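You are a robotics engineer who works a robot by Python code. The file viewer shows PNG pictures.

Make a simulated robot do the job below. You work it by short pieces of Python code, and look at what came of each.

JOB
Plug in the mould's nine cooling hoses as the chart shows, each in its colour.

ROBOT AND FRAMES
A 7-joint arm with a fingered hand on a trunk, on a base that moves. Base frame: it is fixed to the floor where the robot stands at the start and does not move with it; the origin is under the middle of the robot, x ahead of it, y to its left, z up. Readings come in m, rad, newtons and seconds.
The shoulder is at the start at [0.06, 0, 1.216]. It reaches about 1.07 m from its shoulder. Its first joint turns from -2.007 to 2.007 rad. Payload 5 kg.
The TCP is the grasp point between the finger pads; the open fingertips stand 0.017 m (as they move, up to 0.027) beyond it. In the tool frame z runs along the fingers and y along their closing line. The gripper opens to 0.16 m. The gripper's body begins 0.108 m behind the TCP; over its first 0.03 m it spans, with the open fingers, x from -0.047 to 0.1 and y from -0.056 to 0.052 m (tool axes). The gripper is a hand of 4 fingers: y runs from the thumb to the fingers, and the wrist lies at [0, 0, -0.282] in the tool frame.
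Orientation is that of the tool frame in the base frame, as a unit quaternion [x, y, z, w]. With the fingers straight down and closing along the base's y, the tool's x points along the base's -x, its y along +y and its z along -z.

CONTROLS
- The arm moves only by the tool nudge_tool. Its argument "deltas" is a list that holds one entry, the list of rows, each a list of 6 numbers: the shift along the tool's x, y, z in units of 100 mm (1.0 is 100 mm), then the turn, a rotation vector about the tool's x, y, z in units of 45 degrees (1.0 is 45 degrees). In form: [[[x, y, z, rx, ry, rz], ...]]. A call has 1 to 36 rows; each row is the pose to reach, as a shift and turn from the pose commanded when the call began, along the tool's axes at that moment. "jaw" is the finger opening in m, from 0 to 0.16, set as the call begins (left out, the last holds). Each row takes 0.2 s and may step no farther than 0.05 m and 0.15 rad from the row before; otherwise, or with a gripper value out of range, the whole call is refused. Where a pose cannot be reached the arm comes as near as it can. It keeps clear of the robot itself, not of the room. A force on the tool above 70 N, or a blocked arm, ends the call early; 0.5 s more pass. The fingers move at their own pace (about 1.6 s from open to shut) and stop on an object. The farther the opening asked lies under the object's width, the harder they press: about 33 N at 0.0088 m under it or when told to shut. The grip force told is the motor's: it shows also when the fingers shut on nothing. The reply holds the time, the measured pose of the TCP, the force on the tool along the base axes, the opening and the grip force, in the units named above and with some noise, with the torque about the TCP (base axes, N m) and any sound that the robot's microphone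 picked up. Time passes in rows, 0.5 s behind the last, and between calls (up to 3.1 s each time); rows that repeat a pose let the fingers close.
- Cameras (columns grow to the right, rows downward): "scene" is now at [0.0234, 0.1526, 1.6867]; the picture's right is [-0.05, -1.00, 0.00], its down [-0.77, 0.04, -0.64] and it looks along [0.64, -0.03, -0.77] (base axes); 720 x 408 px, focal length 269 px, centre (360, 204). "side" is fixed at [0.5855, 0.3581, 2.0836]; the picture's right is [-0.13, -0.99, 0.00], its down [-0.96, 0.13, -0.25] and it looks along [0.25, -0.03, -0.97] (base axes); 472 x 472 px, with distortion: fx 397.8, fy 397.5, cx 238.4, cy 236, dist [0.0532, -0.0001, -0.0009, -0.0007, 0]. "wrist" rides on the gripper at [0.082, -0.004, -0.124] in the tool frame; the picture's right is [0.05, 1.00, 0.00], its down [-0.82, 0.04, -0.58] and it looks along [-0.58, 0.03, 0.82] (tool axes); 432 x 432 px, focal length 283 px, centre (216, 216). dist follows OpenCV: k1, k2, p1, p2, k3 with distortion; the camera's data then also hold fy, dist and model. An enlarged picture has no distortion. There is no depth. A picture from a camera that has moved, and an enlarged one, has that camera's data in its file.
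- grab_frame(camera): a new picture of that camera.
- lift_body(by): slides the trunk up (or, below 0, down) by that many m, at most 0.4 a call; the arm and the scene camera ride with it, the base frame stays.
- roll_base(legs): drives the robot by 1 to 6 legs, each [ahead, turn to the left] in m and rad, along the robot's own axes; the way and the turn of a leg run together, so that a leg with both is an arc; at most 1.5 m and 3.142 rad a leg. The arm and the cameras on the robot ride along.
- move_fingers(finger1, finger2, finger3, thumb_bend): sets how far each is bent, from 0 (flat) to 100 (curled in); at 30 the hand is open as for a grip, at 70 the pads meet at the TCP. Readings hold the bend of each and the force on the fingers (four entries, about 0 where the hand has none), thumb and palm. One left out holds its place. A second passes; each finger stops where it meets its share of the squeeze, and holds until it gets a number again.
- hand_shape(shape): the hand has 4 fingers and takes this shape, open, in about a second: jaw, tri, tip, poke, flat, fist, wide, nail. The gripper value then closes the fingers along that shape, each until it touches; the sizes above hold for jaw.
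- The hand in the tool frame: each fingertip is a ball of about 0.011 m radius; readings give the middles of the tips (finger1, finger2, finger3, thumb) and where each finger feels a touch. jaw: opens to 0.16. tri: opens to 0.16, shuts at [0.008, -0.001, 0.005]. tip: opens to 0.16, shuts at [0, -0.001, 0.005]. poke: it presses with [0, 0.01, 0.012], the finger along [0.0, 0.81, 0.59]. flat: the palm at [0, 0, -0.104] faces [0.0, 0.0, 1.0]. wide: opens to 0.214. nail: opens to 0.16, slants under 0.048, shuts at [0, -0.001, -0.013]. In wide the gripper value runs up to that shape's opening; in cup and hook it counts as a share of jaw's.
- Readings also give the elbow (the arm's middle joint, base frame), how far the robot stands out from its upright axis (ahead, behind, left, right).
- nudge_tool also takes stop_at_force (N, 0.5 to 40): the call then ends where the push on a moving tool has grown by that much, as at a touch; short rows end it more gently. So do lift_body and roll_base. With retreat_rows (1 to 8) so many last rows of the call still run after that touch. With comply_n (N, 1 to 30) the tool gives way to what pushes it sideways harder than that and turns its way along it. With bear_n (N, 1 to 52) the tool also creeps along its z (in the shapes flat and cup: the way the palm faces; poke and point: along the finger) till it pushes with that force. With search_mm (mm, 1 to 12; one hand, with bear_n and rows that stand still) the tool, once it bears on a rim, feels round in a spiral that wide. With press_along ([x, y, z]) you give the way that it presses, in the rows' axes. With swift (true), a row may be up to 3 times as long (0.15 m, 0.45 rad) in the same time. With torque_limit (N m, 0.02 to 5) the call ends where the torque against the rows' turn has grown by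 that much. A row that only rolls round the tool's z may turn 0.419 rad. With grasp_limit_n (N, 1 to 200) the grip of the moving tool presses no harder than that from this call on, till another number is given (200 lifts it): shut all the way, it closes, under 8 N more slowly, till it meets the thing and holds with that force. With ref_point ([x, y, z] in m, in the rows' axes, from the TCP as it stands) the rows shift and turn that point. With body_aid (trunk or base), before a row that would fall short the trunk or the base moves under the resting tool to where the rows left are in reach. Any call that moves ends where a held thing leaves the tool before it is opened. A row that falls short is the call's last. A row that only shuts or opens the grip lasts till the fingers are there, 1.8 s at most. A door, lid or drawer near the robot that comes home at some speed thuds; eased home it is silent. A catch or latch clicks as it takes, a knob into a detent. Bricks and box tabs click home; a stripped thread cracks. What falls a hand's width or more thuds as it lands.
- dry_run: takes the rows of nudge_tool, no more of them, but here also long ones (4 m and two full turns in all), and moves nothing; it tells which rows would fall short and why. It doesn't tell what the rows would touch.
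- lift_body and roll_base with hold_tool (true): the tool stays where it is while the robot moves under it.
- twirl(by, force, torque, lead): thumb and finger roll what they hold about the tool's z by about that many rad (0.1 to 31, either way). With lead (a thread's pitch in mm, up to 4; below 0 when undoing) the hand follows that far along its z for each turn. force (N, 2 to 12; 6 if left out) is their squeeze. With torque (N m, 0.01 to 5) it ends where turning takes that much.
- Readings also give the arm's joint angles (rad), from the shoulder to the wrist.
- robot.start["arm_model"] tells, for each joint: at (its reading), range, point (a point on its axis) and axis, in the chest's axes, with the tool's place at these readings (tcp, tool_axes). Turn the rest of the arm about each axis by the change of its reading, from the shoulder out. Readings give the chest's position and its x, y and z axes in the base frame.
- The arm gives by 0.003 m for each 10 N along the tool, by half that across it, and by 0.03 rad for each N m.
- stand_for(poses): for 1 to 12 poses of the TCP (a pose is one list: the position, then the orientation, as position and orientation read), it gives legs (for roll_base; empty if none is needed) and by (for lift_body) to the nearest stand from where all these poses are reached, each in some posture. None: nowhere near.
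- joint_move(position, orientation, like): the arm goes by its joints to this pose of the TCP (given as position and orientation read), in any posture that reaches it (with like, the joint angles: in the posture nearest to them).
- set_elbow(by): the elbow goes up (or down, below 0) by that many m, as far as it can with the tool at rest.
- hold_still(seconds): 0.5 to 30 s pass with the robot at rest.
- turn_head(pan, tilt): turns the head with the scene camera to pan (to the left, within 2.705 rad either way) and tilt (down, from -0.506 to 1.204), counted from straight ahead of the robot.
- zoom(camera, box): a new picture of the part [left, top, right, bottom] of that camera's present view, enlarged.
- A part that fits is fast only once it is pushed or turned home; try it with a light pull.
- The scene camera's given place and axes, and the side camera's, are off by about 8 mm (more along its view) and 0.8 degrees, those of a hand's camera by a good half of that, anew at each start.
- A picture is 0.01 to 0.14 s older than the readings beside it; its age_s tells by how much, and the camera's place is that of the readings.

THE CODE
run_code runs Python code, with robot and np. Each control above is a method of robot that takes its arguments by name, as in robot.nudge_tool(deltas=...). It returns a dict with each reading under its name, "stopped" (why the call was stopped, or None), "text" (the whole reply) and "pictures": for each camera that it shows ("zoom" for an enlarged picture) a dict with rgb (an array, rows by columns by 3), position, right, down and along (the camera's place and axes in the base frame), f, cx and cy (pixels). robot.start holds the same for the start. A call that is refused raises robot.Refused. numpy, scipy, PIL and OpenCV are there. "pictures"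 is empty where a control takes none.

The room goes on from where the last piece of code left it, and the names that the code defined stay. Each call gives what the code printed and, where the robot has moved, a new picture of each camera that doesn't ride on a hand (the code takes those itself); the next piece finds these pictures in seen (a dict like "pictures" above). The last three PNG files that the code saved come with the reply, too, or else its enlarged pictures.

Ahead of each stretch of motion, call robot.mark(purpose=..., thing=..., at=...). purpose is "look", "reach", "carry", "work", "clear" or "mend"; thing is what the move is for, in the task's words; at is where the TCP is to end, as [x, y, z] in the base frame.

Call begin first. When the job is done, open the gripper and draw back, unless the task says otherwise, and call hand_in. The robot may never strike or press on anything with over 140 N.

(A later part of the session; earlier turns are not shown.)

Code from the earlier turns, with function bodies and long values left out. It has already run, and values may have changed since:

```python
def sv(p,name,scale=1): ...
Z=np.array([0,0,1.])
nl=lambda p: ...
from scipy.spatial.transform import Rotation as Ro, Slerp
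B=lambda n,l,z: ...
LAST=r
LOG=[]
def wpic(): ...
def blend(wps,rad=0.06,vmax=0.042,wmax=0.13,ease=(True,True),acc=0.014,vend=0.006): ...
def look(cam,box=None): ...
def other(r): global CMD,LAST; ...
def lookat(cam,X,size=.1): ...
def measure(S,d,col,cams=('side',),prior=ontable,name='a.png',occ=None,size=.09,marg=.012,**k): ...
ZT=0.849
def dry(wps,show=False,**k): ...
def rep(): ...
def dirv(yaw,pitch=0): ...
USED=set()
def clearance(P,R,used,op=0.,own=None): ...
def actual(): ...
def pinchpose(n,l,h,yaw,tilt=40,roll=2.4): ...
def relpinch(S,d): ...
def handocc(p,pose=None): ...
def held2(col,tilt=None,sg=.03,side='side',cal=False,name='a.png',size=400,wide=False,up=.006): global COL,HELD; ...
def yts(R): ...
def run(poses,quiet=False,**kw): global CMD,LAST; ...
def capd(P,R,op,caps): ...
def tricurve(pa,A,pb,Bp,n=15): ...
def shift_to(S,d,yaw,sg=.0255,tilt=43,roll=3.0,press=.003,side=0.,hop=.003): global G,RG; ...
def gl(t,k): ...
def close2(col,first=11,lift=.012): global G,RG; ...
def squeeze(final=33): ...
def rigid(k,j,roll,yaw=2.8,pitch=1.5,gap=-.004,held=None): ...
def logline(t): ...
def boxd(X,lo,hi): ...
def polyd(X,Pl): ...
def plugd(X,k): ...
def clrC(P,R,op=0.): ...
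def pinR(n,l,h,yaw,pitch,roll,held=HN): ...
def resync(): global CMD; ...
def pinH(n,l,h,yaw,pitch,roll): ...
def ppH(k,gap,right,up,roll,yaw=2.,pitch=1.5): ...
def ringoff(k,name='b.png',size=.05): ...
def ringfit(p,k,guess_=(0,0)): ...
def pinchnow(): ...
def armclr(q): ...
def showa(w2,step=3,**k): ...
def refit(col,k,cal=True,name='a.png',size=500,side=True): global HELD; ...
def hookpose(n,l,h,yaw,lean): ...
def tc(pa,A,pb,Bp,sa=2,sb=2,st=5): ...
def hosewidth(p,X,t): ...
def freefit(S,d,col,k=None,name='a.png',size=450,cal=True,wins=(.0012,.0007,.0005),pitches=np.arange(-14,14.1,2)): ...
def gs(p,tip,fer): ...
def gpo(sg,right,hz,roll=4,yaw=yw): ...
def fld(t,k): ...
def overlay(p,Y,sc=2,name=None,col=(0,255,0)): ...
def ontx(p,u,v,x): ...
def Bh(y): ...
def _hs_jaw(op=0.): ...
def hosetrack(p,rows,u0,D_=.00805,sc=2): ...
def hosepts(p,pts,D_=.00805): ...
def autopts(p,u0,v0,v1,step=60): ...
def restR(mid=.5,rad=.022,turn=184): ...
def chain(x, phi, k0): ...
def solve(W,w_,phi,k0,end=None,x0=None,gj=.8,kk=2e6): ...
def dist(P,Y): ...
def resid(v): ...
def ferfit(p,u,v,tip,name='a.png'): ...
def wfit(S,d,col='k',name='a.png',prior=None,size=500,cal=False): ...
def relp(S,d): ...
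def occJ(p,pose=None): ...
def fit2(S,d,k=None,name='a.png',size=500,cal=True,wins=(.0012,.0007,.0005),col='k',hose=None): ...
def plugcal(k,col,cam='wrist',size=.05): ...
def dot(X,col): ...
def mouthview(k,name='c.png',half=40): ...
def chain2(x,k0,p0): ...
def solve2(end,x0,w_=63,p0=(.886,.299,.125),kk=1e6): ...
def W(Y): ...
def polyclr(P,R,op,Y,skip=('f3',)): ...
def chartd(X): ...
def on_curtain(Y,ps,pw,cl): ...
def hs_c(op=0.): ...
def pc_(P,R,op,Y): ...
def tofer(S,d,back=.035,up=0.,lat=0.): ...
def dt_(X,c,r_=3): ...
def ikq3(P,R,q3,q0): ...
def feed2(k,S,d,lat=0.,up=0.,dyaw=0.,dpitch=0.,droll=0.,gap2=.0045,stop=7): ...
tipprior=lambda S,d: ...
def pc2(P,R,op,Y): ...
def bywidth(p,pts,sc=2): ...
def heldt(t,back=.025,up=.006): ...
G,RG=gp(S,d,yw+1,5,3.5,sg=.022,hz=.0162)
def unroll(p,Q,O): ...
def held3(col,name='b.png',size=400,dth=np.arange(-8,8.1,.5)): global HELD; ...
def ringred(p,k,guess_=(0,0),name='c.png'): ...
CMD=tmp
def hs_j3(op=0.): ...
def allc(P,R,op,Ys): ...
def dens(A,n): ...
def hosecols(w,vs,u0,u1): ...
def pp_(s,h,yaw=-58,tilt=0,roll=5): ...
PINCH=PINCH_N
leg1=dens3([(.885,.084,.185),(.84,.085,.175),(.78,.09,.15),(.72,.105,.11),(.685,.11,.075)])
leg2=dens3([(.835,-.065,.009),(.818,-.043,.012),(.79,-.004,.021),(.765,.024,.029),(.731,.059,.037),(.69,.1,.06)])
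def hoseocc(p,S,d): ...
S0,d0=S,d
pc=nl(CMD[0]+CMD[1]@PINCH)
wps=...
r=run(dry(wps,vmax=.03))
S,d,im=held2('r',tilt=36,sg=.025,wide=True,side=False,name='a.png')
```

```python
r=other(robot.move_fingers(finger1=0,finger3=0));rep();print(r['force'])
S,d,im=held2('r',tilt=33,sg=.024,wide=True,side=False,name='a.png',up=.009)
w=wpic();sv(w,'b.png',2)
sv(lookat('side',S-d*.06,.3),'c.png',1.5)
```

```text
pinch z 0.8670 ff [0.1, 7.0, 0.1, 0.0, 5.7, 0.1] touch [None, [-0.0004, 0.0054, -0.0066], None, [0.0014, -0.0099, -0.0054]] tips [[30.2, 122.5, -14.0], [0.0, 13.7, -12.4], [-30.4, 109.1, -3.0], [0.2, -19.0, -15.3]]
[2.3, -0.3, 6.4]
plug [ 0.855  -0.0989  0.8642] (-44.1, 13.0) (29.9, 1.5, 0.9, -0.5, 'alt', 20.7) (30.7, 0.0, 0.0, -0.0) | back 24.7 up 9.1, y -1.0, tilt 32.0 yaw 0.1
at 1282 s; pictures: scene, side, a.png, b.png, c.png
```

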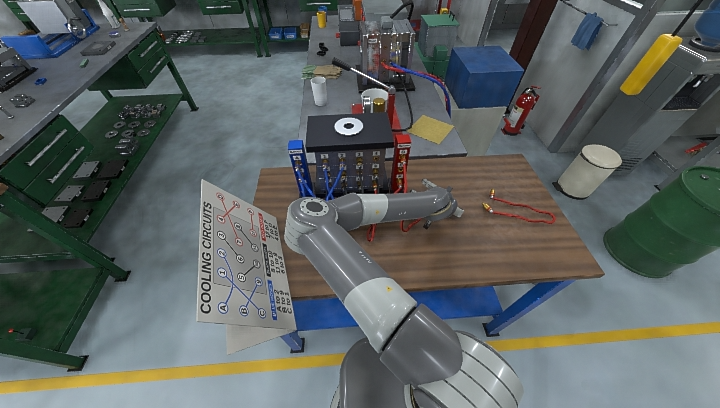

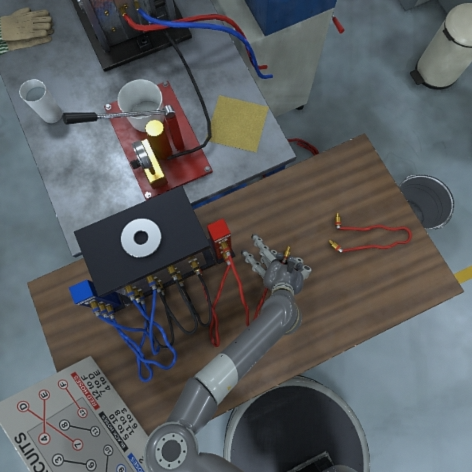

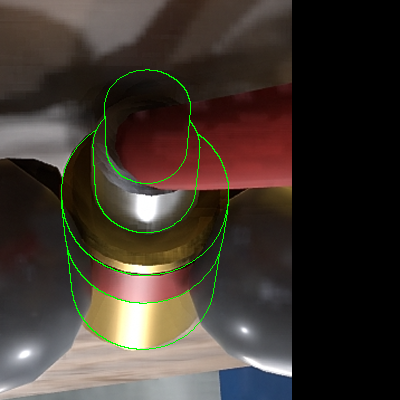

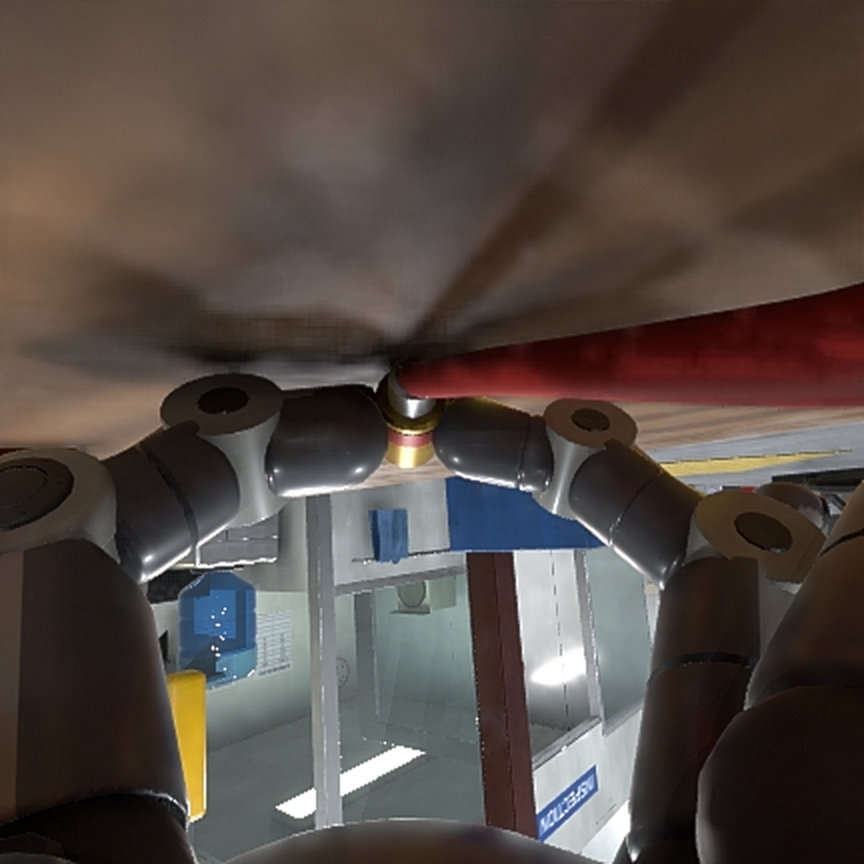

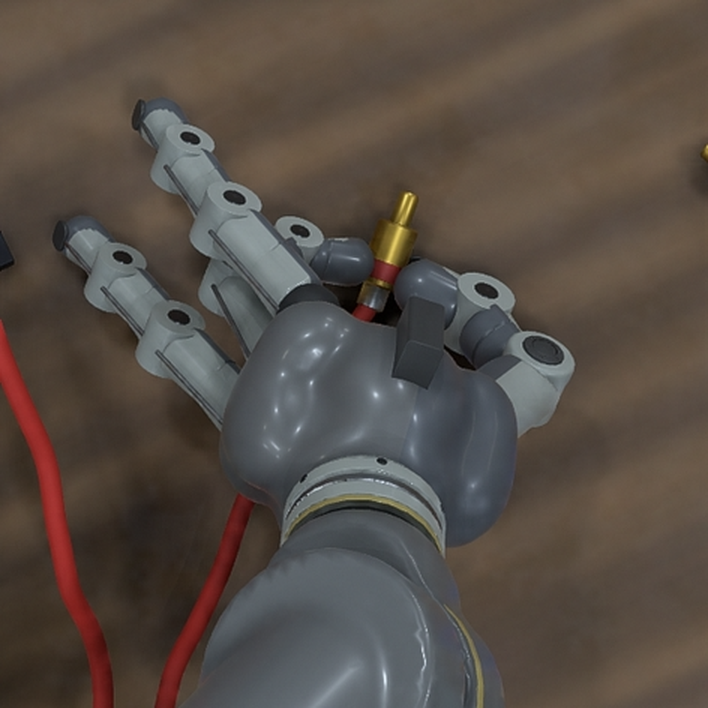

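```python
Pc,Rc=CMD
r=run([(Pc-Z*.001,Rc)]*2,jaw=.0165);rep();print(r['force'])
S,d=B(.855,-.099,.858),dirv(-45,0)
S,d,im=measure(S,d,'r',cams=('side',),occ=lambda p:handocc(p,actual()),name='a.png');relpinch(S,d)
sv(lookat('wrist',S-d*.018,.08),'b.png',1.5)
```

```text
t 1283.2 nl [ 0.8433 -0.0856  0.856 ] err [-2.5307  0.2136  1.9417] F [-0.7 -0.7  3.2] T [ 0.25 -0.13  0.03] gap 0.0158 grip 0.0 q [-0.75  1.57 -1.18  1.98 -0.47 -0.78  0.83]  
 pinch z 0.8654 ff [2.4, 0.2, 0.0, 0.0, 0.6, 0.1] touch [[0.037, 0.1243, -0.0092], None, None, [0.0079, -0.0235, -0.0034]] tips [[30.3, 125.3, -15.4], [0.3, 17.6, -10.3], [-30.4, 109.1, -3.0], [-0.4, -22.9, -14.7]]
[-0.4, -0.9, 3.2]
plug [ 0.8546 -0.0994  0.8583] (-46.8, 0.7) 38
pinch back 26.7 left -2.3 up 7.4 | tilt 43.7 yaw -4.1
at 1283 s; pictures: scene, side, a.png, b.png
```

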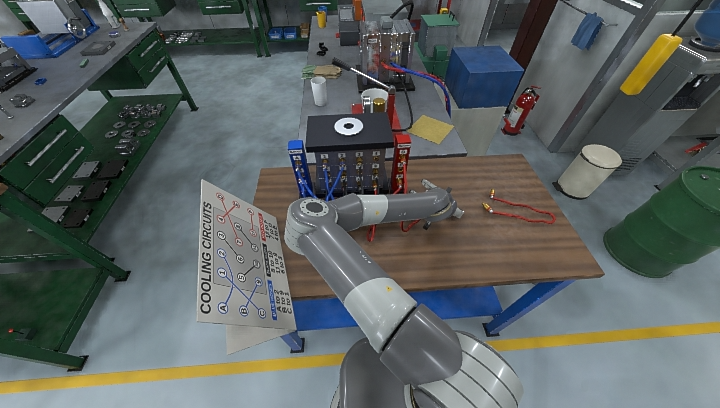

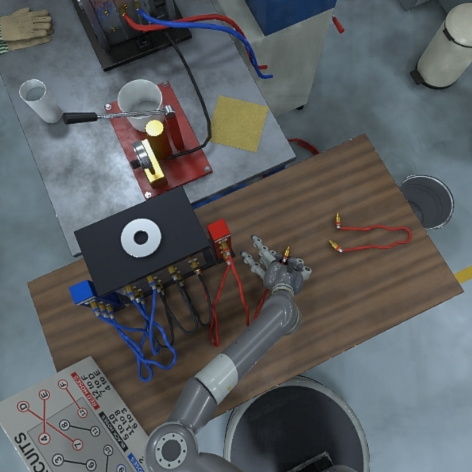

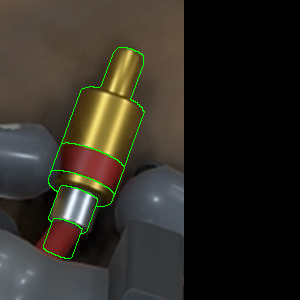

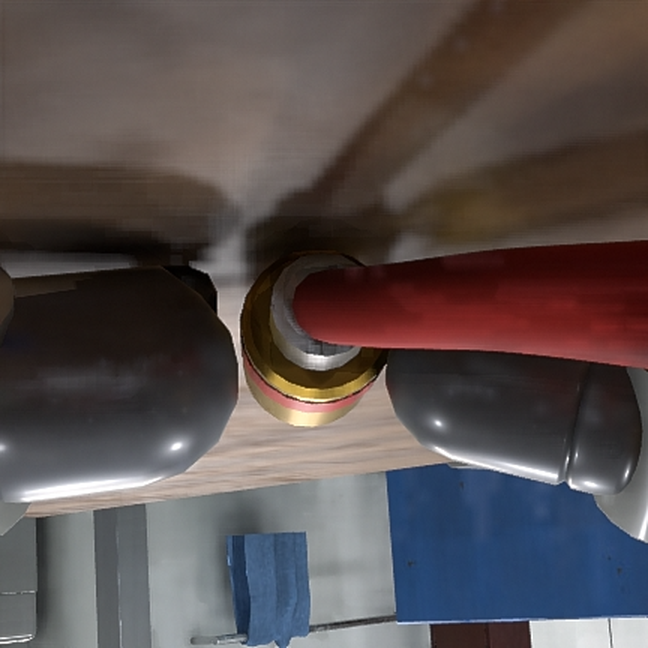

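```python
Pc,Rc=CMD;dh=dirv(-45,0)
r=run([(Pc+dh*.0022+Z*.002,Rc),(Pc+dh*.0025,Rc),(Pc+dh*.0025-Z*.0005,Rc)]);rep()
S,d,im=measure(S,d,'r',cams=('side',),occ=lambda p:handocc(p,actual()),name='a.png');relpinch(S,d)
P,R=actual();T=np.array(LAST['fingertips']);print('f2, thumb back',[round(float((S-P-R@T[i])@d*1e3),1) for i in (1,3)],'h',[round(float((P+R@T[i])[2]-ZT)*1e3,1) for i in (1,3)])
```

```text
t 1284.3 nl [ 0.8452 -0.0882  0.8559] err [-2.4128 -0.6291  2.3417] F [1.2 0.5 3.6] T [ 0.33 -0.15  0.01] gap 0.0146 grip 0.1 q [-0.74  1.57 -1.18  1.97 -0.47 -0.78  0.83]  
 pinch z 0.8643 ff [2.9, 0.4, 0.0, 0.0, 0.7, 0.0] touch [[0.0363, 0.1234, -0.0091], [0.0029, 0.0085, -0.0089], None, [0.0049, -0.0169, -0.0071]] tips [[29.8, 124.2, -14.7], [0.3, 17.6, -10.3], [-30.4, 109.1, -3.0], [0.4, -21.2, -14.4]]
plug [ 0.8543 -0.0991  0.8582] (-49.0, 0.6) 33
pinch back 23.9 left -2.7 up 6.6 | tilt 43.2 yaw -6.3
f2, thumb back [24.3, 23.0] h [15.6, 14.0]
at 1284 s; pictures: scene, side, a.png
```

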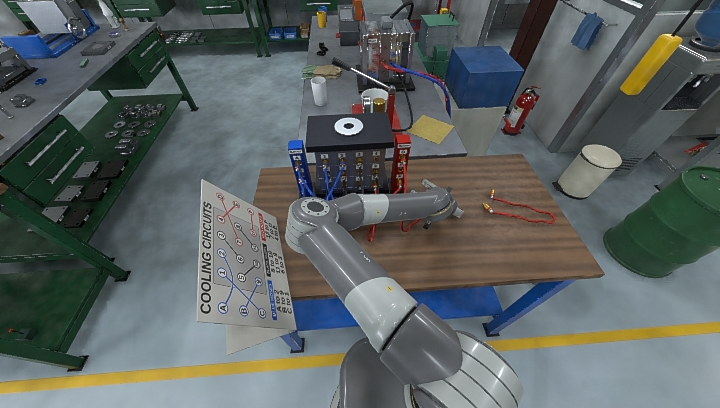

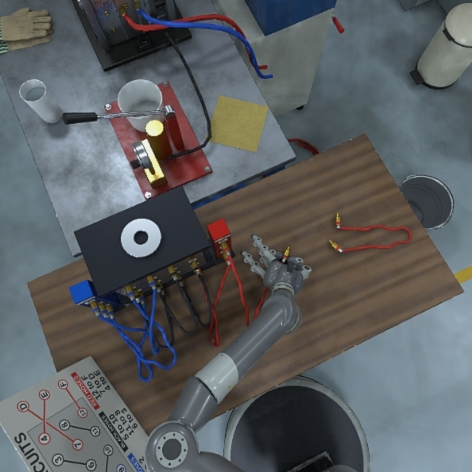

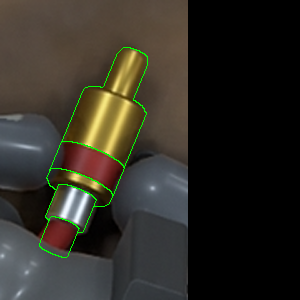

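```python
Pc,Rc=CMD
r=run([(Pc-dh*.0014,Rc)]*2,quiet=True)
ok=close2('r',lift=.02);print(ok)
if r and LAST['finger forces'][1]>4:
    print(squeeze())
    S,d,im=held2('r',tilt=42,sg=.025,wide=True,side='side',name='b.png')
w=lookat('wrist',S-d*.018,.07);sv(w,'a.png')
```

```text
pinch z 0.8643 ff [4.0, 4.8, 0.0, 0.1, 6.2, 0.0] touch [[0.0351, 0.1238, -0.0077], [0.0033, 0.0074, -0.0103], None, [0.0027, -0.0108, -0.0084]] tips [[31.0, 124.6, -14.0], [-0.4, 15.3, -11.8], [-29.9, 120.7, -12.0], [0.4, -18.5, -13.9]]
gap 0.0127 g 11.1
 pinch z 0.8828 ff [0.0, 3.1, 0.1, 0.0, 3.0, 0.1] touch [None, [0.0034, 0.0069, -0.0042], None, [0.0033, -0.0095, -0.003]] tips [[29.7, 103.5, -0.1], [-0.1, 14.7, -12.5], [-30.8, 99.0, 3.0], [0.1, -19.3, -14.0]]
gap 0.0102 g 5.2 None
False
at 1287 s; pictures: scene, side, a.png
```

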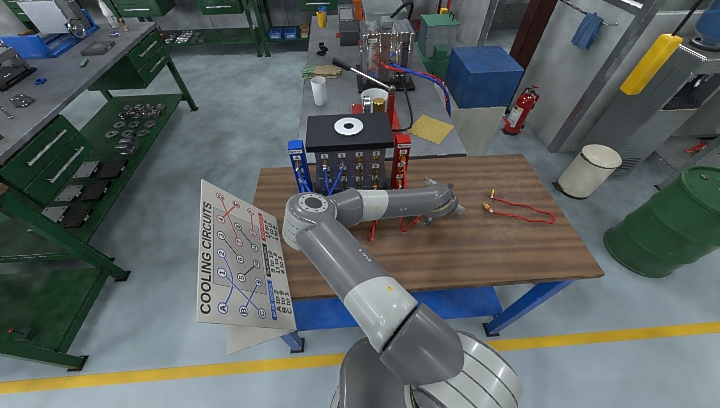

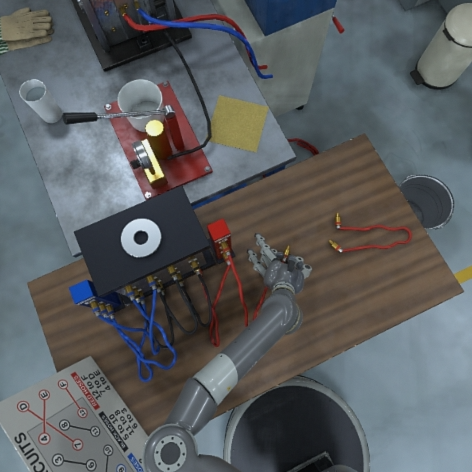

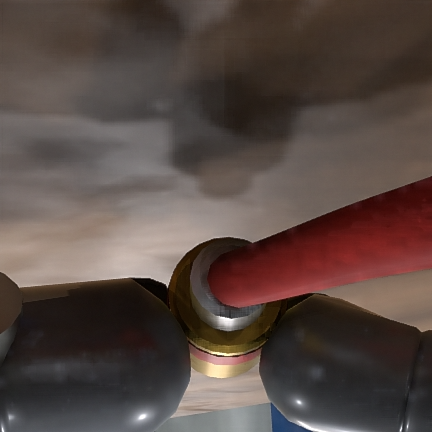

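```python
robot.mark(purpose='mend',thing='second red hose, second plug',at=G.tolist())
r=other(robot.move_fingers(finger1=0,finger3=0));rep()
pc=nl(G+RG@PINCH);print(pc-[0,0,ZT],yts(RG))
w1=pinchpose(pc[0],pc[1],.0185,-45,44,5.2);w2=pinchpose(pc[0],pc[1],.0135,-45,44,5.2)
r=run(blend([tuple(CMD),w1],vmax=.008));rep()
r=run([w1,w2,w2],jaw=.0175);rep();print(r['force'])
S,d=B(.855,-.099,.858),dirv(-45,0)
S,d,im=measure(S,d,'r',cams=('side',),occ=lambda p:handocc(p,actual()),name='a.png');relpinch(S,d)
P,R=actual();T=np.array(LAST['fingertips']);print('f2, thumb back',[round(float((S-P-R@T[i])@d*1e3),1) for i in (1,3)],'h',[round(float((P+R@T[i])[2]-ZT)*1e3,1) for i in (1,3)])
sv(lookat('wrist',S-d*.018,.08),'b.png',1.5)
```

```text
pinch z 0.8828 ff [0.1, 3.9, 0.0, 0.0, 4.1, 0.0] touch [None, [0.0033, 0.0081, -0.0044], None, [0.0024, -0.0085, -0.0029]] tips [[30.0, 116.5, -9.7], [-0.1, 14.7, -12.5], [-29.5, 115.1, -7.2], [0.1, -19.3, -14.0]]
[ 0.8381 -0.0823  0.0135] (np.float64(-45.0), np.float64(45.0), np.float64(3.5))
t 1289.0 nl [ 0.8436 -0.0868  0.8599] err [-3.1611 -0.5503  1.4057] F [-0.  -0.4  1.2] T [-0.01  0.01  0.  ] gap 0.126 grip 4.4 q [-0.74  1.53 -1.19  1.99 -0.48 -0.81  0.83]  
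 pinch z 0.8687 ff [0.0, 4.5, 0.1, 0.0, 4.3, 0.0] touch [None, [0.0033, 0.0085, -0.0044], None, [0.0032, -0.0083, -0.0027]] tips [[30.3, 119.2, -10.5], [-0.1, 14.7, -12.5], [-30.1, 115.4, -8.1], [0.1, -19.3, -14.0]]
t 1290.7 nl [ 0.8431 -0.0871  0.8563] err [-3.57   -0.838   2.8057] F [-1.4  1.   4. ] T [-0.07  0.12 -0.02] gap 0.0175 grip 0.1 q [-0.73  1.54 -1.18  1.98 -0.47 -0.81  0.83]  
 pinch z 0.8646 ff [0.0, 0.3, 0.1, 0.1, 4.8, 0.1] touch [None, [0.003, 0.0101, -0.01], None, [0.0072, -0.0212, -0.0026]] tips [[30.0, 125.7, -15.0], [-0.1, 19.5, -11.2], [-30.1, 123.4, -13.8], [0.0, -19.6, -15.3]]
[-1.6, 0.5, 4.0]
plug [ 0.8523 -0.0971  0.8582] (-49.8, 0.7) 42
pinch back 22.4 left -3.2 up 7.0 | tilt 42.1 yaw -7.0
f2, thumb back [23.6, 21.7] h [17.4, 15.1]
at 1291 s; pictures: scene, side, a.png, b.png
```

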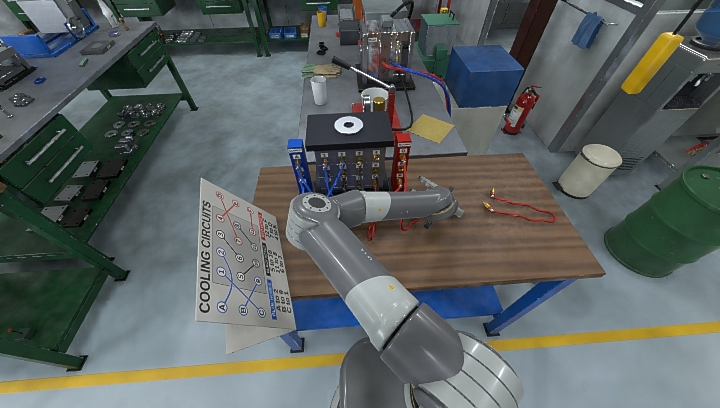

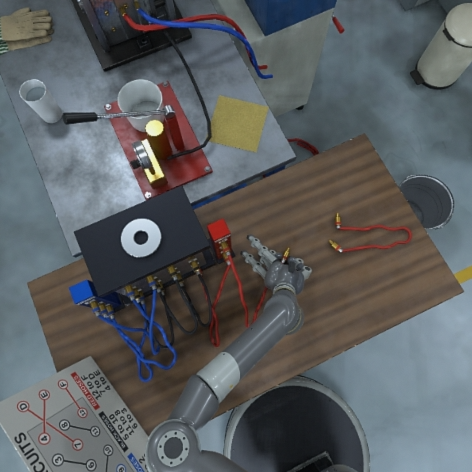

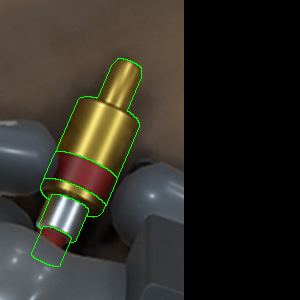

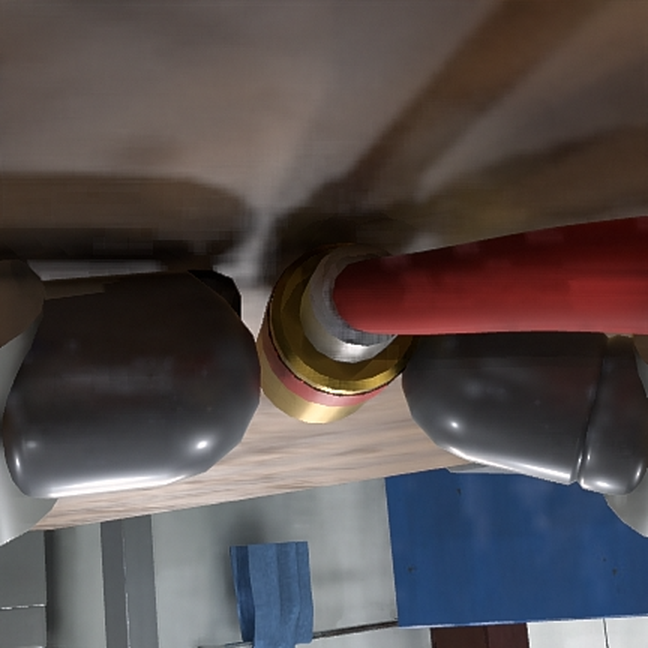

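```python
import re,ast
def parse(t):
    o={}
    for l in t.split('\n'):
        if ': ' in l:
            k_,v=l.split(': ',1)
            try: o[k_]=ast.literal_eval(v)
            except Exception: o[k_]=v
    return o
PL=[parse(t) for t in LOG]
def line(o):
    R=Ro.from_quat(o['orientation']).as_matrix();P=np.array(o['position']);T=np.array(o['fingertips'])
    tt=o.get('touch') or [None]*4
    return '%.1f yts %s h f2 %.1f th %.1f ff %s g %.1f gap %.4f tz %s F %s'%(o['time'],np.round(yts(R),1),((P+R@T[1])[2]-ZT)*1e3,((P+R@T[3])[2]-ZT)*1e3,o['finger forces'][:5],o['grasp_force'],o['finger_gap'],[None if tt[i] is None else round(tt[i][2]*1e3,1) for i in (1,3)],o['force'][2])
for i in range(2,len(PL)-2):
    o,p=PL[i],PL[i-1]
    try:
        if o.get('shape')=='nail' and o['grasp_force']>4 and p['grasp_force']<2 and o['position'][2]<ZT+.02 and yts(Ro.from_quat(o['orientation']).as_matrix())[1]>30:
            for j in (i-1,i,i+1,i+2): print(line(PL[j]))
            print()
    except Exception as e: pass
```

```text
634.2 yts [-116.7   19.4    7.4] h f2 20.5 th 16.3 ff [0.1, 0.0, 0.0, 0.0, 0.1] g 0.0 gap 0.0113 tz [None, None] F 0.1
636.7 yts [-112.1   39.6    4.9] h f2 18.4 th 16.2 ff [0.0, 0.0, 0.0, 0.0, 0.0] g 11.2 gap 0.0161 tz [None, None] F 11.4
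638.0 yts [-111.2   39.6    5.1] h f2 18.8 th 17.3 ff [0.1, 0.1, 0.1, 0.0, 0.0] g 11.7 gap 0.0097 tz [None, None] F 2.7
641.1 yts [-110.5   39.6    5.5] h f2 20.6 th 15.4 ff [0.0, 0.0, 0.0, 0.1, 0.1] g 0.0 gap 0.0282 tz [None, None] F -0.2

677.6 yts [ 5.3 42.9  2.5] h f2 22.3 th 19.5 ff [0.0, 0.0, 0.1, 0.0, 0.0] g 0.0 gap 0.0237 tz [None, None] F 6.4
at 1291 s; pictures: none, as the robot has not moved
```

```python
def line(o):
    R=Ro.from_quat(o['orientation']).as_matrix();P=np.array(o['position']);T=np.array(o['fingertips'])
    return '%.1f yts %s h %.1f %.1f ff %s g %.1f gap %.4f F %s %s'%(o['time'],np.round(yts(R),0),((P+R@T[1])[2]-ZT)*1e3,((P+R@T[3])[2]-ZT)*1e3,o['finger forces'][:5],o['grasp_force'],o['finger_gap'],o['force'][2],str(o.get('touch'))[:110])
n_=0
for i in range(2,len(PL)-2):
    o,p=PL[i],PL[i-1]
    if 'orientation' not in o or 'grasp_force' not in p: continue
    if o.get('shape')=='nail' and o['grasp_force']>4 and p['grasp_force']<2 and o['position'][2]<ZT+.02 and yts(Ro.from_quat(o['orientation']).as_matrix())[1]>30 and o['time']>680:
        for j in (i,i+1,i+2): print(line(PL[j]))
        print()
```

```text
688.2 yts [34. 43.  5.] h 16.9 14.4 ff [7.9, 8.8, 0.0, 0.1, 12.0] g 10.6 gap 0.0114 F 12.2 [[0.0352, 0.1185, -0.0051], [0.0005, 0.0062, -0.0078], -, [0.0026, -0.0134, -0.0065]]
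689.1 yts [33. 43.  4.] h 23.5 22.6 ff [3.0, 9.4, 0.1, 0.1, 9.5] g 10.9 gap 0.0070 F 1.8 [[0.0371, 0.11, 0.0017], [0.0002, 0.0059, -0.0049], -, [0.0008, -0.0106, -0.0038]]
690.7 yts [34. 43.  4.] h 32.7 32.0 ff [1.1, 15.8, 0.0, 0.1, 15.9] g 24.8 gap 0.0048 F 0.8 [[0.0374, 0.0927, 0.0125], [0.0004, 0.0057, -0.0032], -, [0.0019, -0.0112, -0.0029]]

703.6 yts [72. 43.  3.] h 15.7 14.5 ff [0.1, 5.2, 0.1, 0.0, 11.7] g 11.5 gap 0.0127 F 6.2 [-, [0.0012, 0.0056, -0.0108], -, [0.0052, -0.0174, -0.0082]]
704.5 yts [72. 43.  3.] h 25.5 24.7 ff [0.1, 4.9, 0.0, 0.0, 4.9] g 4.5 gap 0.0104 F -0.8 [-, [0.0004, 0.006, -0.0099], -, [0.0012, -0.01, -0.0121]]
705.7 yts [72. 43.  3.] h 25.5 24.7 ff [0.0, 12.7, 0.0, 0.0, 12.7] g 15.1 gap 0.0085 F 0.2 [-, [-0.0004, 0.006, -0.0066], -, [0.0011, -0.0112, -0.0094]]

715.3 yts [69. 43.  3.] h 15.4 14.5 ff [0.0, 3.7, 0.0, 0.0, 5.8] g 8.1 gap 0.0119 F 2.0 [-, [0.0009, 0.006, -0.0111], -, [0.0049, -0.0139, -0.0092]]
716.2 yts [69. 43.  3.] h 26.4 25.2 ff [0.0, 3.7, 0.0, 0.0, 3.7] g 5.0 gap 0.0102 F -0.9 [-, [0.001, 0.0062, -0.0098], -, [0.0024, -0.0102, -0.0117]]
717.5 yts [69. 43.  3.] h 36.7 34.3 ff [0.0, 12.7, 0.1, 0.0, 12.6] g 14.8 gap 0.0091 F -0.6 [-, [0.0006, 0.0063, -0.0072], -, [-0.0001, -0.0114, -0.0086]]

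747.8 yts [50. 43.  4.] h 16.9 15.5 ff [3.7, 8.4, 0.2, 0.1, 10.9] g 11.0 gap 0.0111 F 8.2 [[0.0361, 0.1227, -0.0077], [-0.0003, 0.0056, -0.0091], -, [0.0025, -0.0145, -0.0081]]
748.7 yts [50. 43.  3.] h 25.8 24.9 ff [2.1, 6.8, 0.0, 0.0, 6.8] g 6.1 gap 0.0092 F 0.8 [[0.0358, 0.111, 0.001], [0.0011, 0.006, -0.0093], -, [0.0017, -0.0113, -0.0111]]
749.8 yts [50. 43.  4.] h 26.7 25.3 ff [4.5, 26.7, 0.0, 0.1, 26.8] g 33.3 gap 0.0076 F 3.2 [[0.0355, 0.1074, 0.0041], [-0.0012, 0.0073, -0.0044], -, [-0.0024, -0.0114, -0.0052]]

851.3 yts [-166.   42.    4.] h 16.0 15.3 ff [6.0, 8.8, 0.0, 0.0, 11.3] g 11.0 gap 0.0101 F 7.9 [[0.0355, 0.1218, -0.007], [-0.0003, 0.0061, -0.0075], -, [0.0032, -0.0129, -0.0093]]
852.2 yts [-166.   43.    4.] h 25.4 23.3 ff [3.5, 9.9, 0.0, 0.0, 9.9] g 11.2 gap 0.0097 F 2.2 [[0.0355, 0.1099, 0.0001], [0.0001, 0.0061, -0.007], -, [0.0012, -0.0116, -0.0095]]
853.3 yts [-166.   43.    4.] h 25.5 24.5 ff [6.0, 28.9, 0.1, 0.0, 29.2] g 33.3 gap 0.0058 F 4.4 [[0.0362, 0.1068, 0.0039], [-0.0012, 0.0073, -0.0036], -, [-0.0004, -0.0102, -0.005]]

976.7 yts [16. 43.  4.] h 18.7 16.4 ff [5.1, 7.0, 0.1, 0.1, 13.2] g 10.8 gap 0.0122 F 11.2 [[0.0364, 0.1239, -0.0089], [0.0021, 0.0059, -0.0104], -, [0.0043, -0.0165, -0.0073]]
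977.6 yts [16. 43.  3.] h 23.8 23.9 ff [1.8, 6.6, 0.1, 0.0, 6.4] g 8.2 gap 0.0079 F 1.5 [[0.035, 0.1142, 0.0004], [0.0018, 0.0067, -0.0051], -, [0.001, -0.0107, -0.0044]]
978.4 yts [16. 43.  5.] h 20.4 18.6 ff [10.4, 9.0, 0.0, 0.1, 9.1] g 11.1 gap 0.0069 F 9.0 [[0.0357, 0.11, 0.0011], [0.0012, 0.0062, -0.0029], -, [0.0009, -0.0112, -0.002]]

985.4 yts [14. 43.  3.] h 16.5 15.5 ff [6.3, 8.1, 0.1, 0.0, 22.1] g 10.6 gap 0.0123 F 20.2 [[0.0359, 0.1248, -0.0103], [0.0011, 0.0052, -0.0101], -, [0.0035, -0.0195, -0.0061]]
986.3 yts [14. 43.  3.] h 24.8 22.7 ff [2.0, 6.7, 0.0, 0.1, 7.0] g 9.8 gap 0.0106 F 2.0 [[0.0359, 0.1152, -0.0019], [0.0, 0.0043, -0.0097], -, [0.0014, -0.0104, -0.0107]]
987.5 yts [14. 43.  4.] h 23.6 22.7 ff [4.3, 27.6, 0.1, 0.0, 27.9] g 33.0 gap 0.0069 F 4.5 [[0.0361, 0.1111, 0.0012], [-0.0016, 0.006, -0.0048], -, [-0.0018, -0.0125, -0.0049]]

1133.2 yts [-120.   39.    4.] h 17.7 16.1 ff [4.9, 7.9, 0.0, 0.1, 11.1] g 11.1 gap 0.0113 F 7.1 [[0.0368, 0.1203, -0.005], [0.0, 0.0038, -0.0097], -, [0.0017, -0.0148, -0.0071]]
1134.1 yts [-120.   39.    3.] h 28.5 26.2 ff [0.9, 6.4, 0.1, 0.0, 6.4] g 6.0 gap 0.0105 F 0.2 [[0.0354, 0.1073, 0.0053], [0.0014, 0.0051, -0.0096], -, [-0.0001, -0.0116, -0.0101]]
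1135.2 yts [-120.   39.    4.] h 27.7 26.3 ff [3.2, 28.0, 0.1, 0.0, 28.0] g 32.5 gap 0.0065 F 3.5 [[0.0362, 0.1026, 0.0073], [-0.0002, 0.006, -0.0036], -, [-0.0025, -0.0106, -0.0044]]

1286.0 yts [-45.  45.   4.] h 17.1 14.2 ff [4.0, 4.8, 0.0, 0.1, 6.2] g 11.1 gap 0.0127 F 5.6 [[0.0351, 0.1238, -0.0077], [0.0033, 0.0074, -0.0103], -, [0.0027, -0.0108, -0.0084]]
1287.1 yts [-45.  45.   4.] h 34.4 31.8 ff [0.0, 3.1, 0.1, 0.0, 3.0] g 5.2 gap 0.0102 F -0.1 [-, [0.0034, 0.0069, -0.0042], -, [0.0033, -0.0095, -0.003]]
1288.0 yts [-45.  45.   4.] h 34.3 31.7 ff [0.1, 3.9, 0.0, 0.0, 4.1] g 3.7 gap 0.1241 F -1.5 [-, [0.0033, 0.0081, -0.0044], -, [0.0024, -0.0085, -0.0029]]
at 1291 s; pictures: none, as the robot has not moved
```

```python
r=shift_to(S,d,-51,sg=.0255,tilt=43,roll=2.8,press=.0055,side=-.0005,hop=.001);print(r['force'])
S,d,im=measure(S,d,'r',cams=('side',),occ=lambda p:handocc(p,actual()),name='a.png');relpinch(S,d)
P,R=actual();T=np.array(LAST['fingertips']);print('f2, thumb back',[round(float((S-P-R@T[i])@d*1e3),1) for i in (1,3)],'h',[round(float((P+R@T[i])[2]-ZT)*1e3,1) for i in (1,3)])
sv(lookat('wrist',S-d*.018,.08),'b.png',1.5)
```

```text
t 1292.1 nl [ 0.8433 -0.0843  0.8549] err [-2.9604 -1.4648  4.4896] F [ 0.6 -2.2  9.3] T [ 0.28 -0.05  0.06] gap 0.0178 grip 0.1 q [-0.74  1.48 -1.15  1.94 -0.7  -0.63  0.94]  
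 pinch z 0.8638 ff [2.8, 0.3, 0.1, 0.0, 7.2, 0.0] touch [[0.0355, 0.1253, -0.0098], [0.0038, 0.01, -0.0102], None, [0.007, -0.0217, -0.0033]] tips [[30.1, 126.0, -16.0], [-0.1, 19.5, -11.2], [-30.1, 123.4, -13.8], [-0.4, -21.1, -13.7]]
[1.2, -1.9, 9.3]
plug [ 0.8505 -0.0962  0.8581] (-57.8, 0.4) 19
pinch back 22.3 left -3.5 up 6.0 | tilt 41.1 yaw -9.2
f2, thumb back [24.4, 19.3] h [15.8, 13.8]
at 1292 s; pictures: scene, side, a.png, b.png
```

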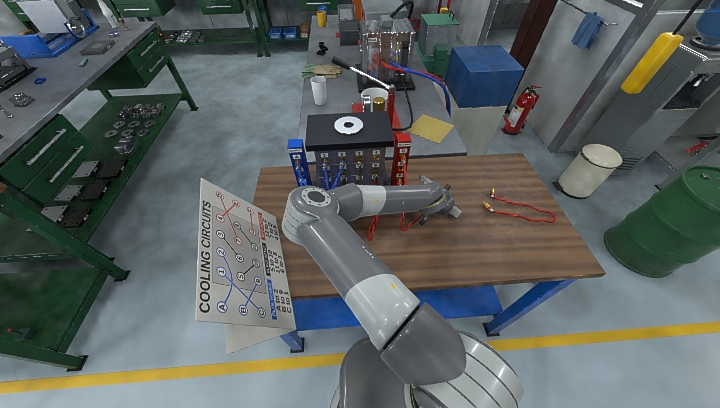

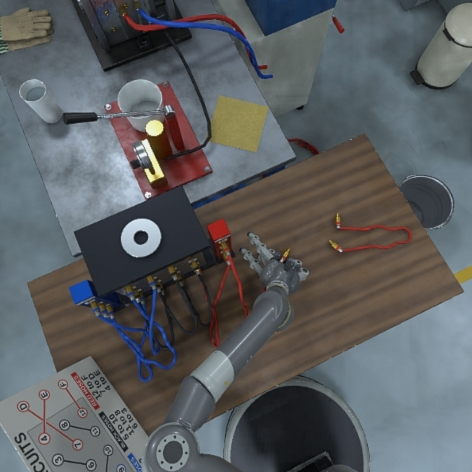

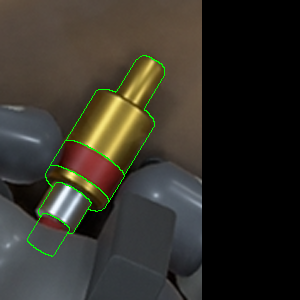

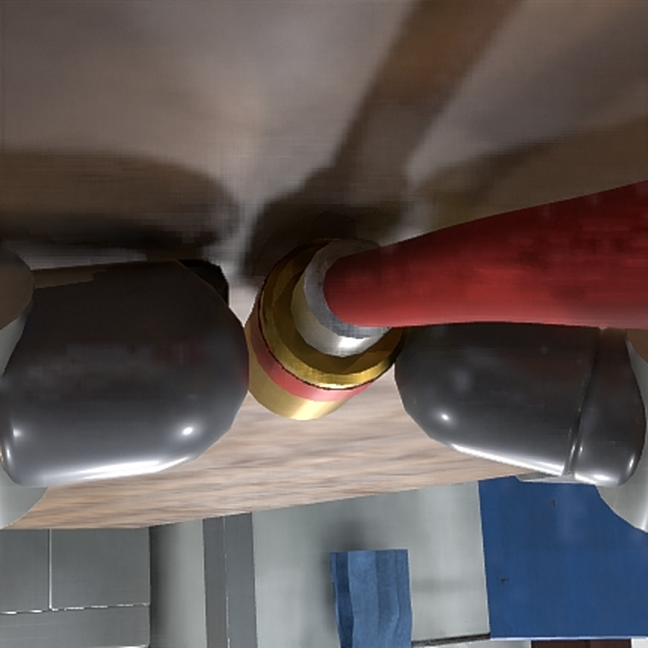

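```python
Pc,Rc=CMD;G,RG=Pc.copy(),Rc.copy()
r=run([(Pc-Z*.001,Rc)],jaw=0.0,grasp_limit_n=13);rep()
r=run(blend([tuple(CMD),(Pc+Z*.016,Rc)],vmax=.008));rep()
t=r.get('touch');ok=bool(not r['stopped'] and t and t[1] and t[3] and t[1][2]<-.0055 and t[3][2]<-.0055);print(ok)
if ok:
    print(squeeze())
    S,d,im=held2('r',tilt=42,sg=.023,wide=True,side='side',name='b.png')
w=lookat('wrist',S-d*.018,.07);sv(w,'a.png')
```

```text
t 1293.2 nl [ 0.8449 -0.0824  0.8556] err [-1.3937  0.4445  6.1896] F [-0.2  1.  12.7] T [ 0.46 -0.24  0.08] gap 0.0116 grip 13.0 q [-0.74  1.48 -1.15  1.94 -0.68 -0.64  0.94]  
 pinch z 0.8639 ff [4.9, 9.9, 0.1, 0.0, 16.4, 0.0] touch [[0.0361, 0.1231, -0.0077], [0.0009, 0.0082, -0.0095], None, [0.0028, -0.0143, -0.0062]] tips [[30.2, 123.3, -13.7], [0.2, 15.0, -12.0], [-29.7, 113.5, -7.4], [-0.1, -18.8, -14.8]]
t 1294.3 nl [ 0.8442 -0.0825  0.8682] err [-2.0571  0.3446  1.7896] F [0.9 0.1 1.6] T [ 0.17 -0.12  0.01] gap 0.0103 grip 10.9 q [-0.74  1.47 -1.16  1.95 -0.72 -0.64  0.96]  
 pinch z 0.8759 ff [1.8, 8.2, 0.0, 0.0, 8.2, 0.0] touch [[0.0371, 0.1089, 0.0032], [0.0023, 0.0074, -0.0073], None, [0.0007, -0.0097, -0.0073]] tips [[29.8, 109.5, -3.2], [0.2, 15.0, -12.0], [-30.6, 94.5, 4.0], [-0.3, -18.9, -14.0]]
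True
 pinch z 0.8772 ff [4.2, 26.4, 0.0, 0.1, 26.3, 0.0] touch [[0.0361, 0.1007, 0.0068], [-0.0007, 0.0079, -0.003], None, [0.0002, -0.009, -0.0032]] tips [[29.9, 102.2, 0.5], [0.2, 15.0, -12.0], [-30.6, 94.5, 4.0], [0.2, -17.8, -14.1]]
gap 0.0079 g 33.6 None
 pinch z 0.8747 ff [0.0, 27.5, 0.1, 0.0, 27.3, 0.1] touch [None, [0.0006, 0.008, -0.0035], None, [-0.0006, -0.0081, -0.0019]] tips [[29.8, 128.3, -18.0], [-0.3, 15.7, -10.8], [-29.8, 124.7, -15.4], [-0.1, -17.6, -12.8]]
True
plug [ 0.8528 -0.0955  0.8688] (-50.2, 6.2) (30.0, 5.5, -1.9, 1.5, 'alt', 21.1) (34.0, -0.2, 0.0, -0.0) | back 22.5 up 7.7, y 0.5, tilt 36.5 yaw -1.1
at 1297 s; pictures: scene, side, b.png, a.png
```

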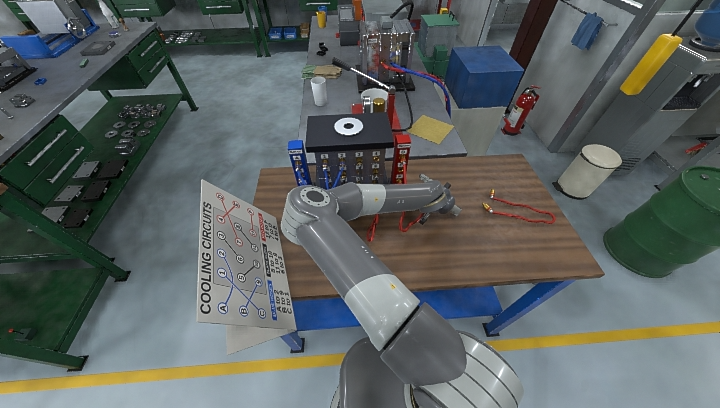

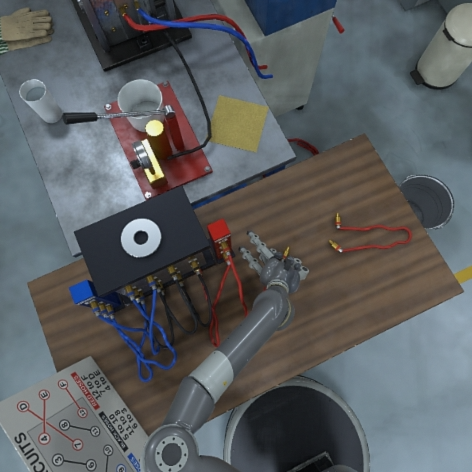

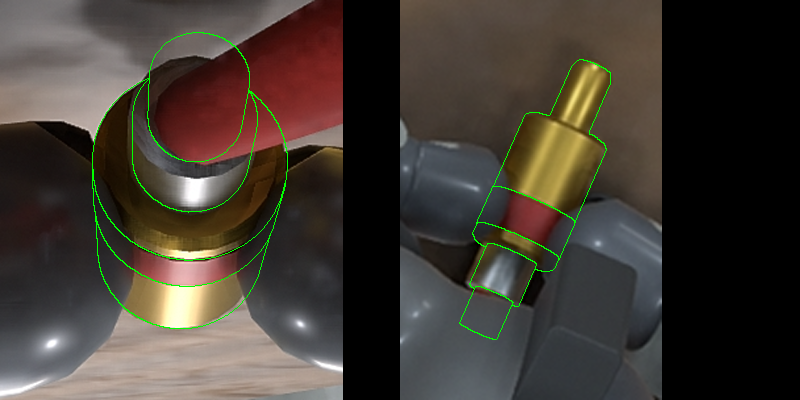

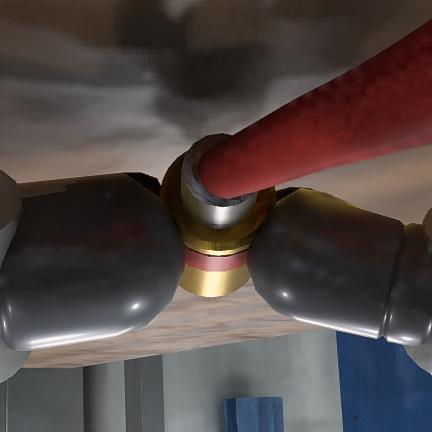

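```python
resync()
for gap in (.006,.01):
 for pitch in (0,4,8):
  best=[]
  for roll in (-9,-6,-3,0,3,6):
    for yaw in (0,3,5):
      c=clearance(*ppH('7',gap,0,0,roll,yaw,pitch),USED);best.append((round(c[0][0]*1e3,1),roll,yaw,[(round(a*1e3,1),str(b)) for a,b in c[:3]]))
  best.sort(reverse=True);print(gap,pitch,best[0],'|',[b for b in best if b[2]==3][0])
wps=[pinH(.82,-.07,.12,-42,6,3),pinH(.76,-.01,.27,-20,6,0),pinH(.735,.12,.30,0,5,0)]
showa(wps)
sd=look('side',[80,230,260,410]);sv(sd,'a.png',2)
```

```text
resync [-3.5 -1.  -1.1] [0.23 0.11 0.25]
0.006 0 (np.float64(-0.6), -3, 5, [(np.float64(-0.6), 'f3-2'), (np.float64(2.5), 'th-8'), (np.float64(2.5), 'f3-5')]) | (np.float64(-0.7), -3, 3, [(np.float64(-0.7), 'f3-2'), (np.float64(2.6), 'f3-5'), (np.float64(3.3), 'th-8')])
0.006 4 (np.float64(0.9), -3, 5, [(np.float64(0.9), 'f3-2'), (np.float64(1.3), 'th-8'), (np.float64(2.2), 'f3-5')]) | (np.float64(0.4), -3, 3, [(np.float64(0.4), 'f3-2'), (np.float64(2.3), 'f3-5'), (np.float64(2.3), 'th-8')])
0.006 8 (np.float64(1.4), -3, 3, [(np.float64(1.4), 'th-8'), (np.float64(1.9), 'f3-5'), (np.float64(2.6), 'f3-2')]) | (np.float64(1.4), -3, 3, [(np.float64(1.4), 'th-8'), (np.float64(1.9), 'f3-5'), (np.float64(2.6), 'f3-2')])
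0.01 0 (np.float64(1.6), -3, 5, [(np.float64(1.6), 'f3-2'), (np.float64(2.5), 'f3-5'), (np.float64(3.4), 'th-8')]) | (np.float64(1.2), -3, 3, [(np.float64(1.2), 'f3-2'), (np.float64(2.6), 'f3-5'), (np.float64(3.7), 'f3-1')])
0.01 4 (np.float64(2.3), -3, 3, [(np.float64(2.3), 'f3-5'), (np.float64(3.0), 'f3-2'), (np.float64(3.9), 'th-8')]) | (np.float64(2.3), -3, 3, [(np.float64(2.3), 'f3-5'), (np.float64(3.0), 'f3-2'), (np.float64(3.9), 'th-8')])
0.01 8 (np.float64(2.0), 0, 0, [(np.float64(2.0), 'f3-1'), (np.float64(2.8), 'th-8'), (np.float64(3.1), 'f3-2')]) | (np.float64(1.9), -3, 3, [(np.float64(1.9), 'f3-5'), (np.float64(3.3), 'th-8'), (np.float64(5.1), 'f2-6')])
[ 0.833 -0.078  0.038] [-0.75  1.45 -1.18  1.97 -0.73 -0.65  0.95  0.  ] (0.228, array([0.53, 0.37, 1.24])) (477, 'wrist')
[ 0.811 -0.061  0.141] [-0.84  1.29 -1.35  2.13 -0.82 -0.84  0.82  0.  ] (0.247, array([0.51, 0.39, 1.31])) (495, 'cam')
[ 0.769 -0.015  0.246] [-1.01  1.11 -1.61  2.29 -0.94 -1.07  0.64  0.  ] (0.277, array([0.45, 0.41, 1.38])) (472, 'f1')
[0.742 0.083 0.291] [-1.26  1.02 -1.79  2.38 -1.03 -1.22  0.56  0.  ] (0.285, array([0.37, 0.43, 1.42])) (397, 'f1')
[0.735 0.12  0.3  ] [-1.34  1.01 -1.83  2.39 -1.05 -1.26  0.55  0.  ] (0.288, array([0.34, 0.44, 1.42])) (368, 'f1')
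12 every row is in reach
at 1297 s; pictures: scene, side, a.png
```

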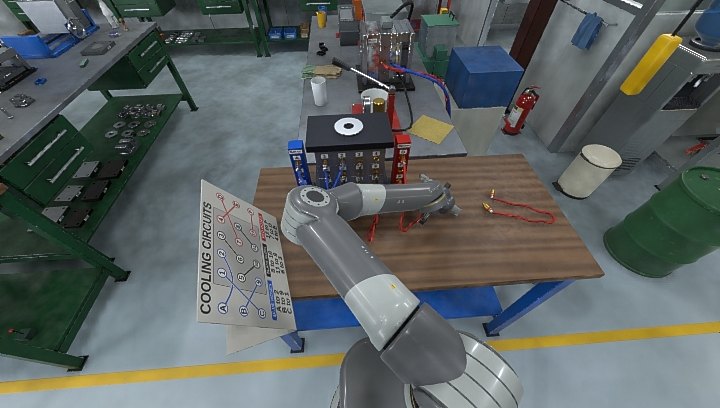

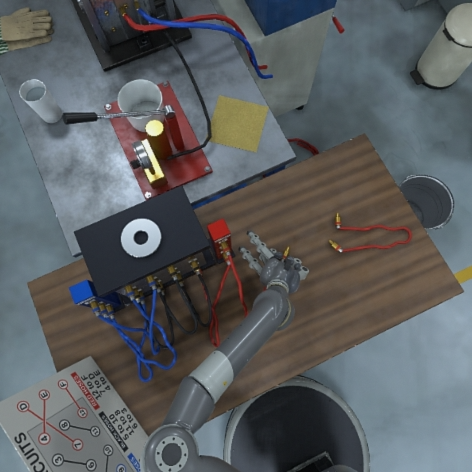

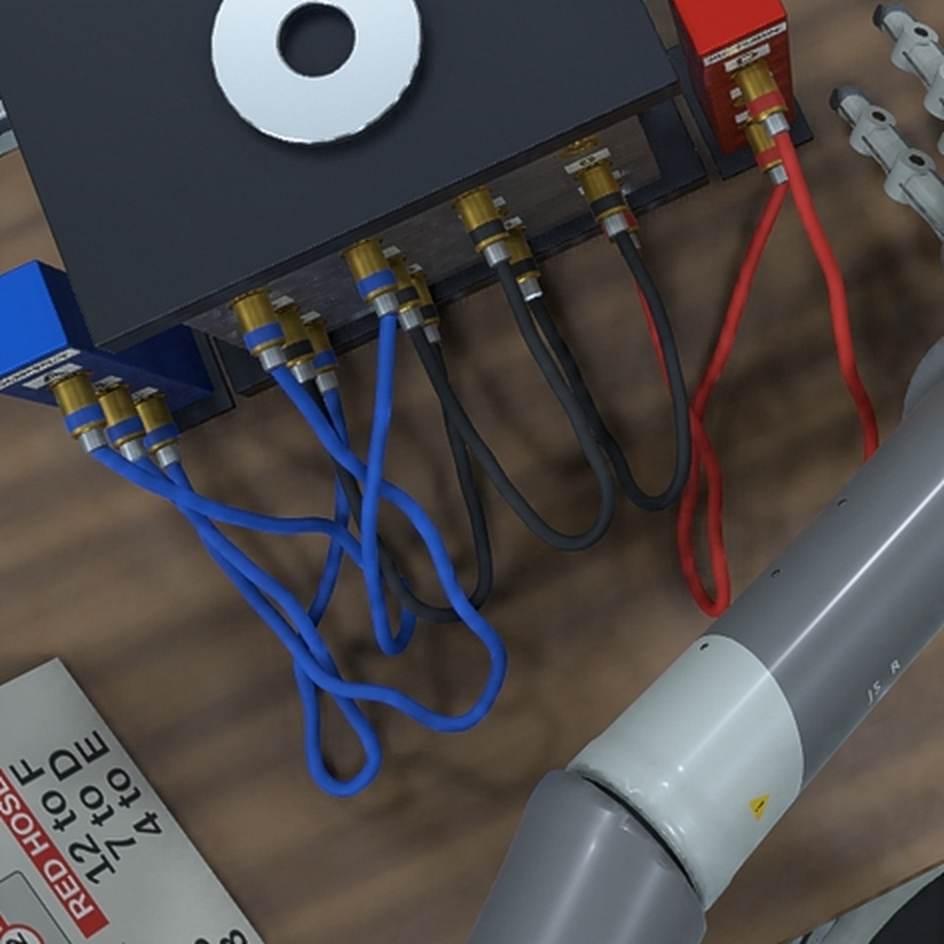

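```python
robot.mark(purpose='carry',thing='second red hose, second plug to 7',at=ppH('7',0,0,0,-3)[0].tolist())
wps=[pinH(.82,-.075,.12,-42,6,3),pinH(.77,-.02,.26,-20,6,0),pinH(.76,.10,.285,-2,5,-2),pinH(.785,.165,.265,2,5,-3)]
ps=dry(wps);print([allc(*p,0,[leg1])[0:2] for p in ps[::2]])
r=run(ps);rep()
S,d,im=held2('r',side='side',name='b.png')
w=wpic();sv(w,'c.png',2)
sd=look('side',[100,210,280,390]);sv(sd,'a.png',2)
```

```text
[((20, 'f1-bench'), [(49, 'wrist')]), ((29, 'f1-mfR'), [(54, 'palm')]), ((26, 'f3-D'), [(3, 'f1')]), ((71, 'f3-top'), [(55, 'f1')]), ((105, 'f3-top'), [(105, 'f2')]), ((116, 'f3-top'), [(107, 'th')]), ((105, 'f3-top'), [(103, 'th')])]
t 1299.8 nl [0.7956 0.1692 1.1047] err [2.0873 2.6146 0.5133] F [ 0.6  0.  -0.4] T [-0.03 -0.03  0.05] gap 0.1305 grip 26.9 q [-1.33  1.12 -1.67  2.28 -0.98 -1.15  0.6 ]  
 pinch z 1.1136 ff [0.1, 26.9, 0.0, 0.0, 27.2, 0.0] touch [None, [-0.0003, 0.0076, -0.0028], None, [0.0005, -0.009, -0.0018]] tips [[30.0, 125.2, -14.7], [-0.3, 15.7, -10.8], [-29.7, 125.8, -15.8], [-0.1, -17.6, -12.8]]
plug [0.8112 0.1687 1.1076] (0.3, 6.6) (36.8, 1.5, -0.1, 0.0, 'alt', 19.3) (36.9, 0.0, 0.0, 0.2) | back 22.0 up 7.7, y 0.3, tilt 35.1 yaw -2.7
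at 1300 s; pictures: scene, side, b.png, c.png, a.png
```

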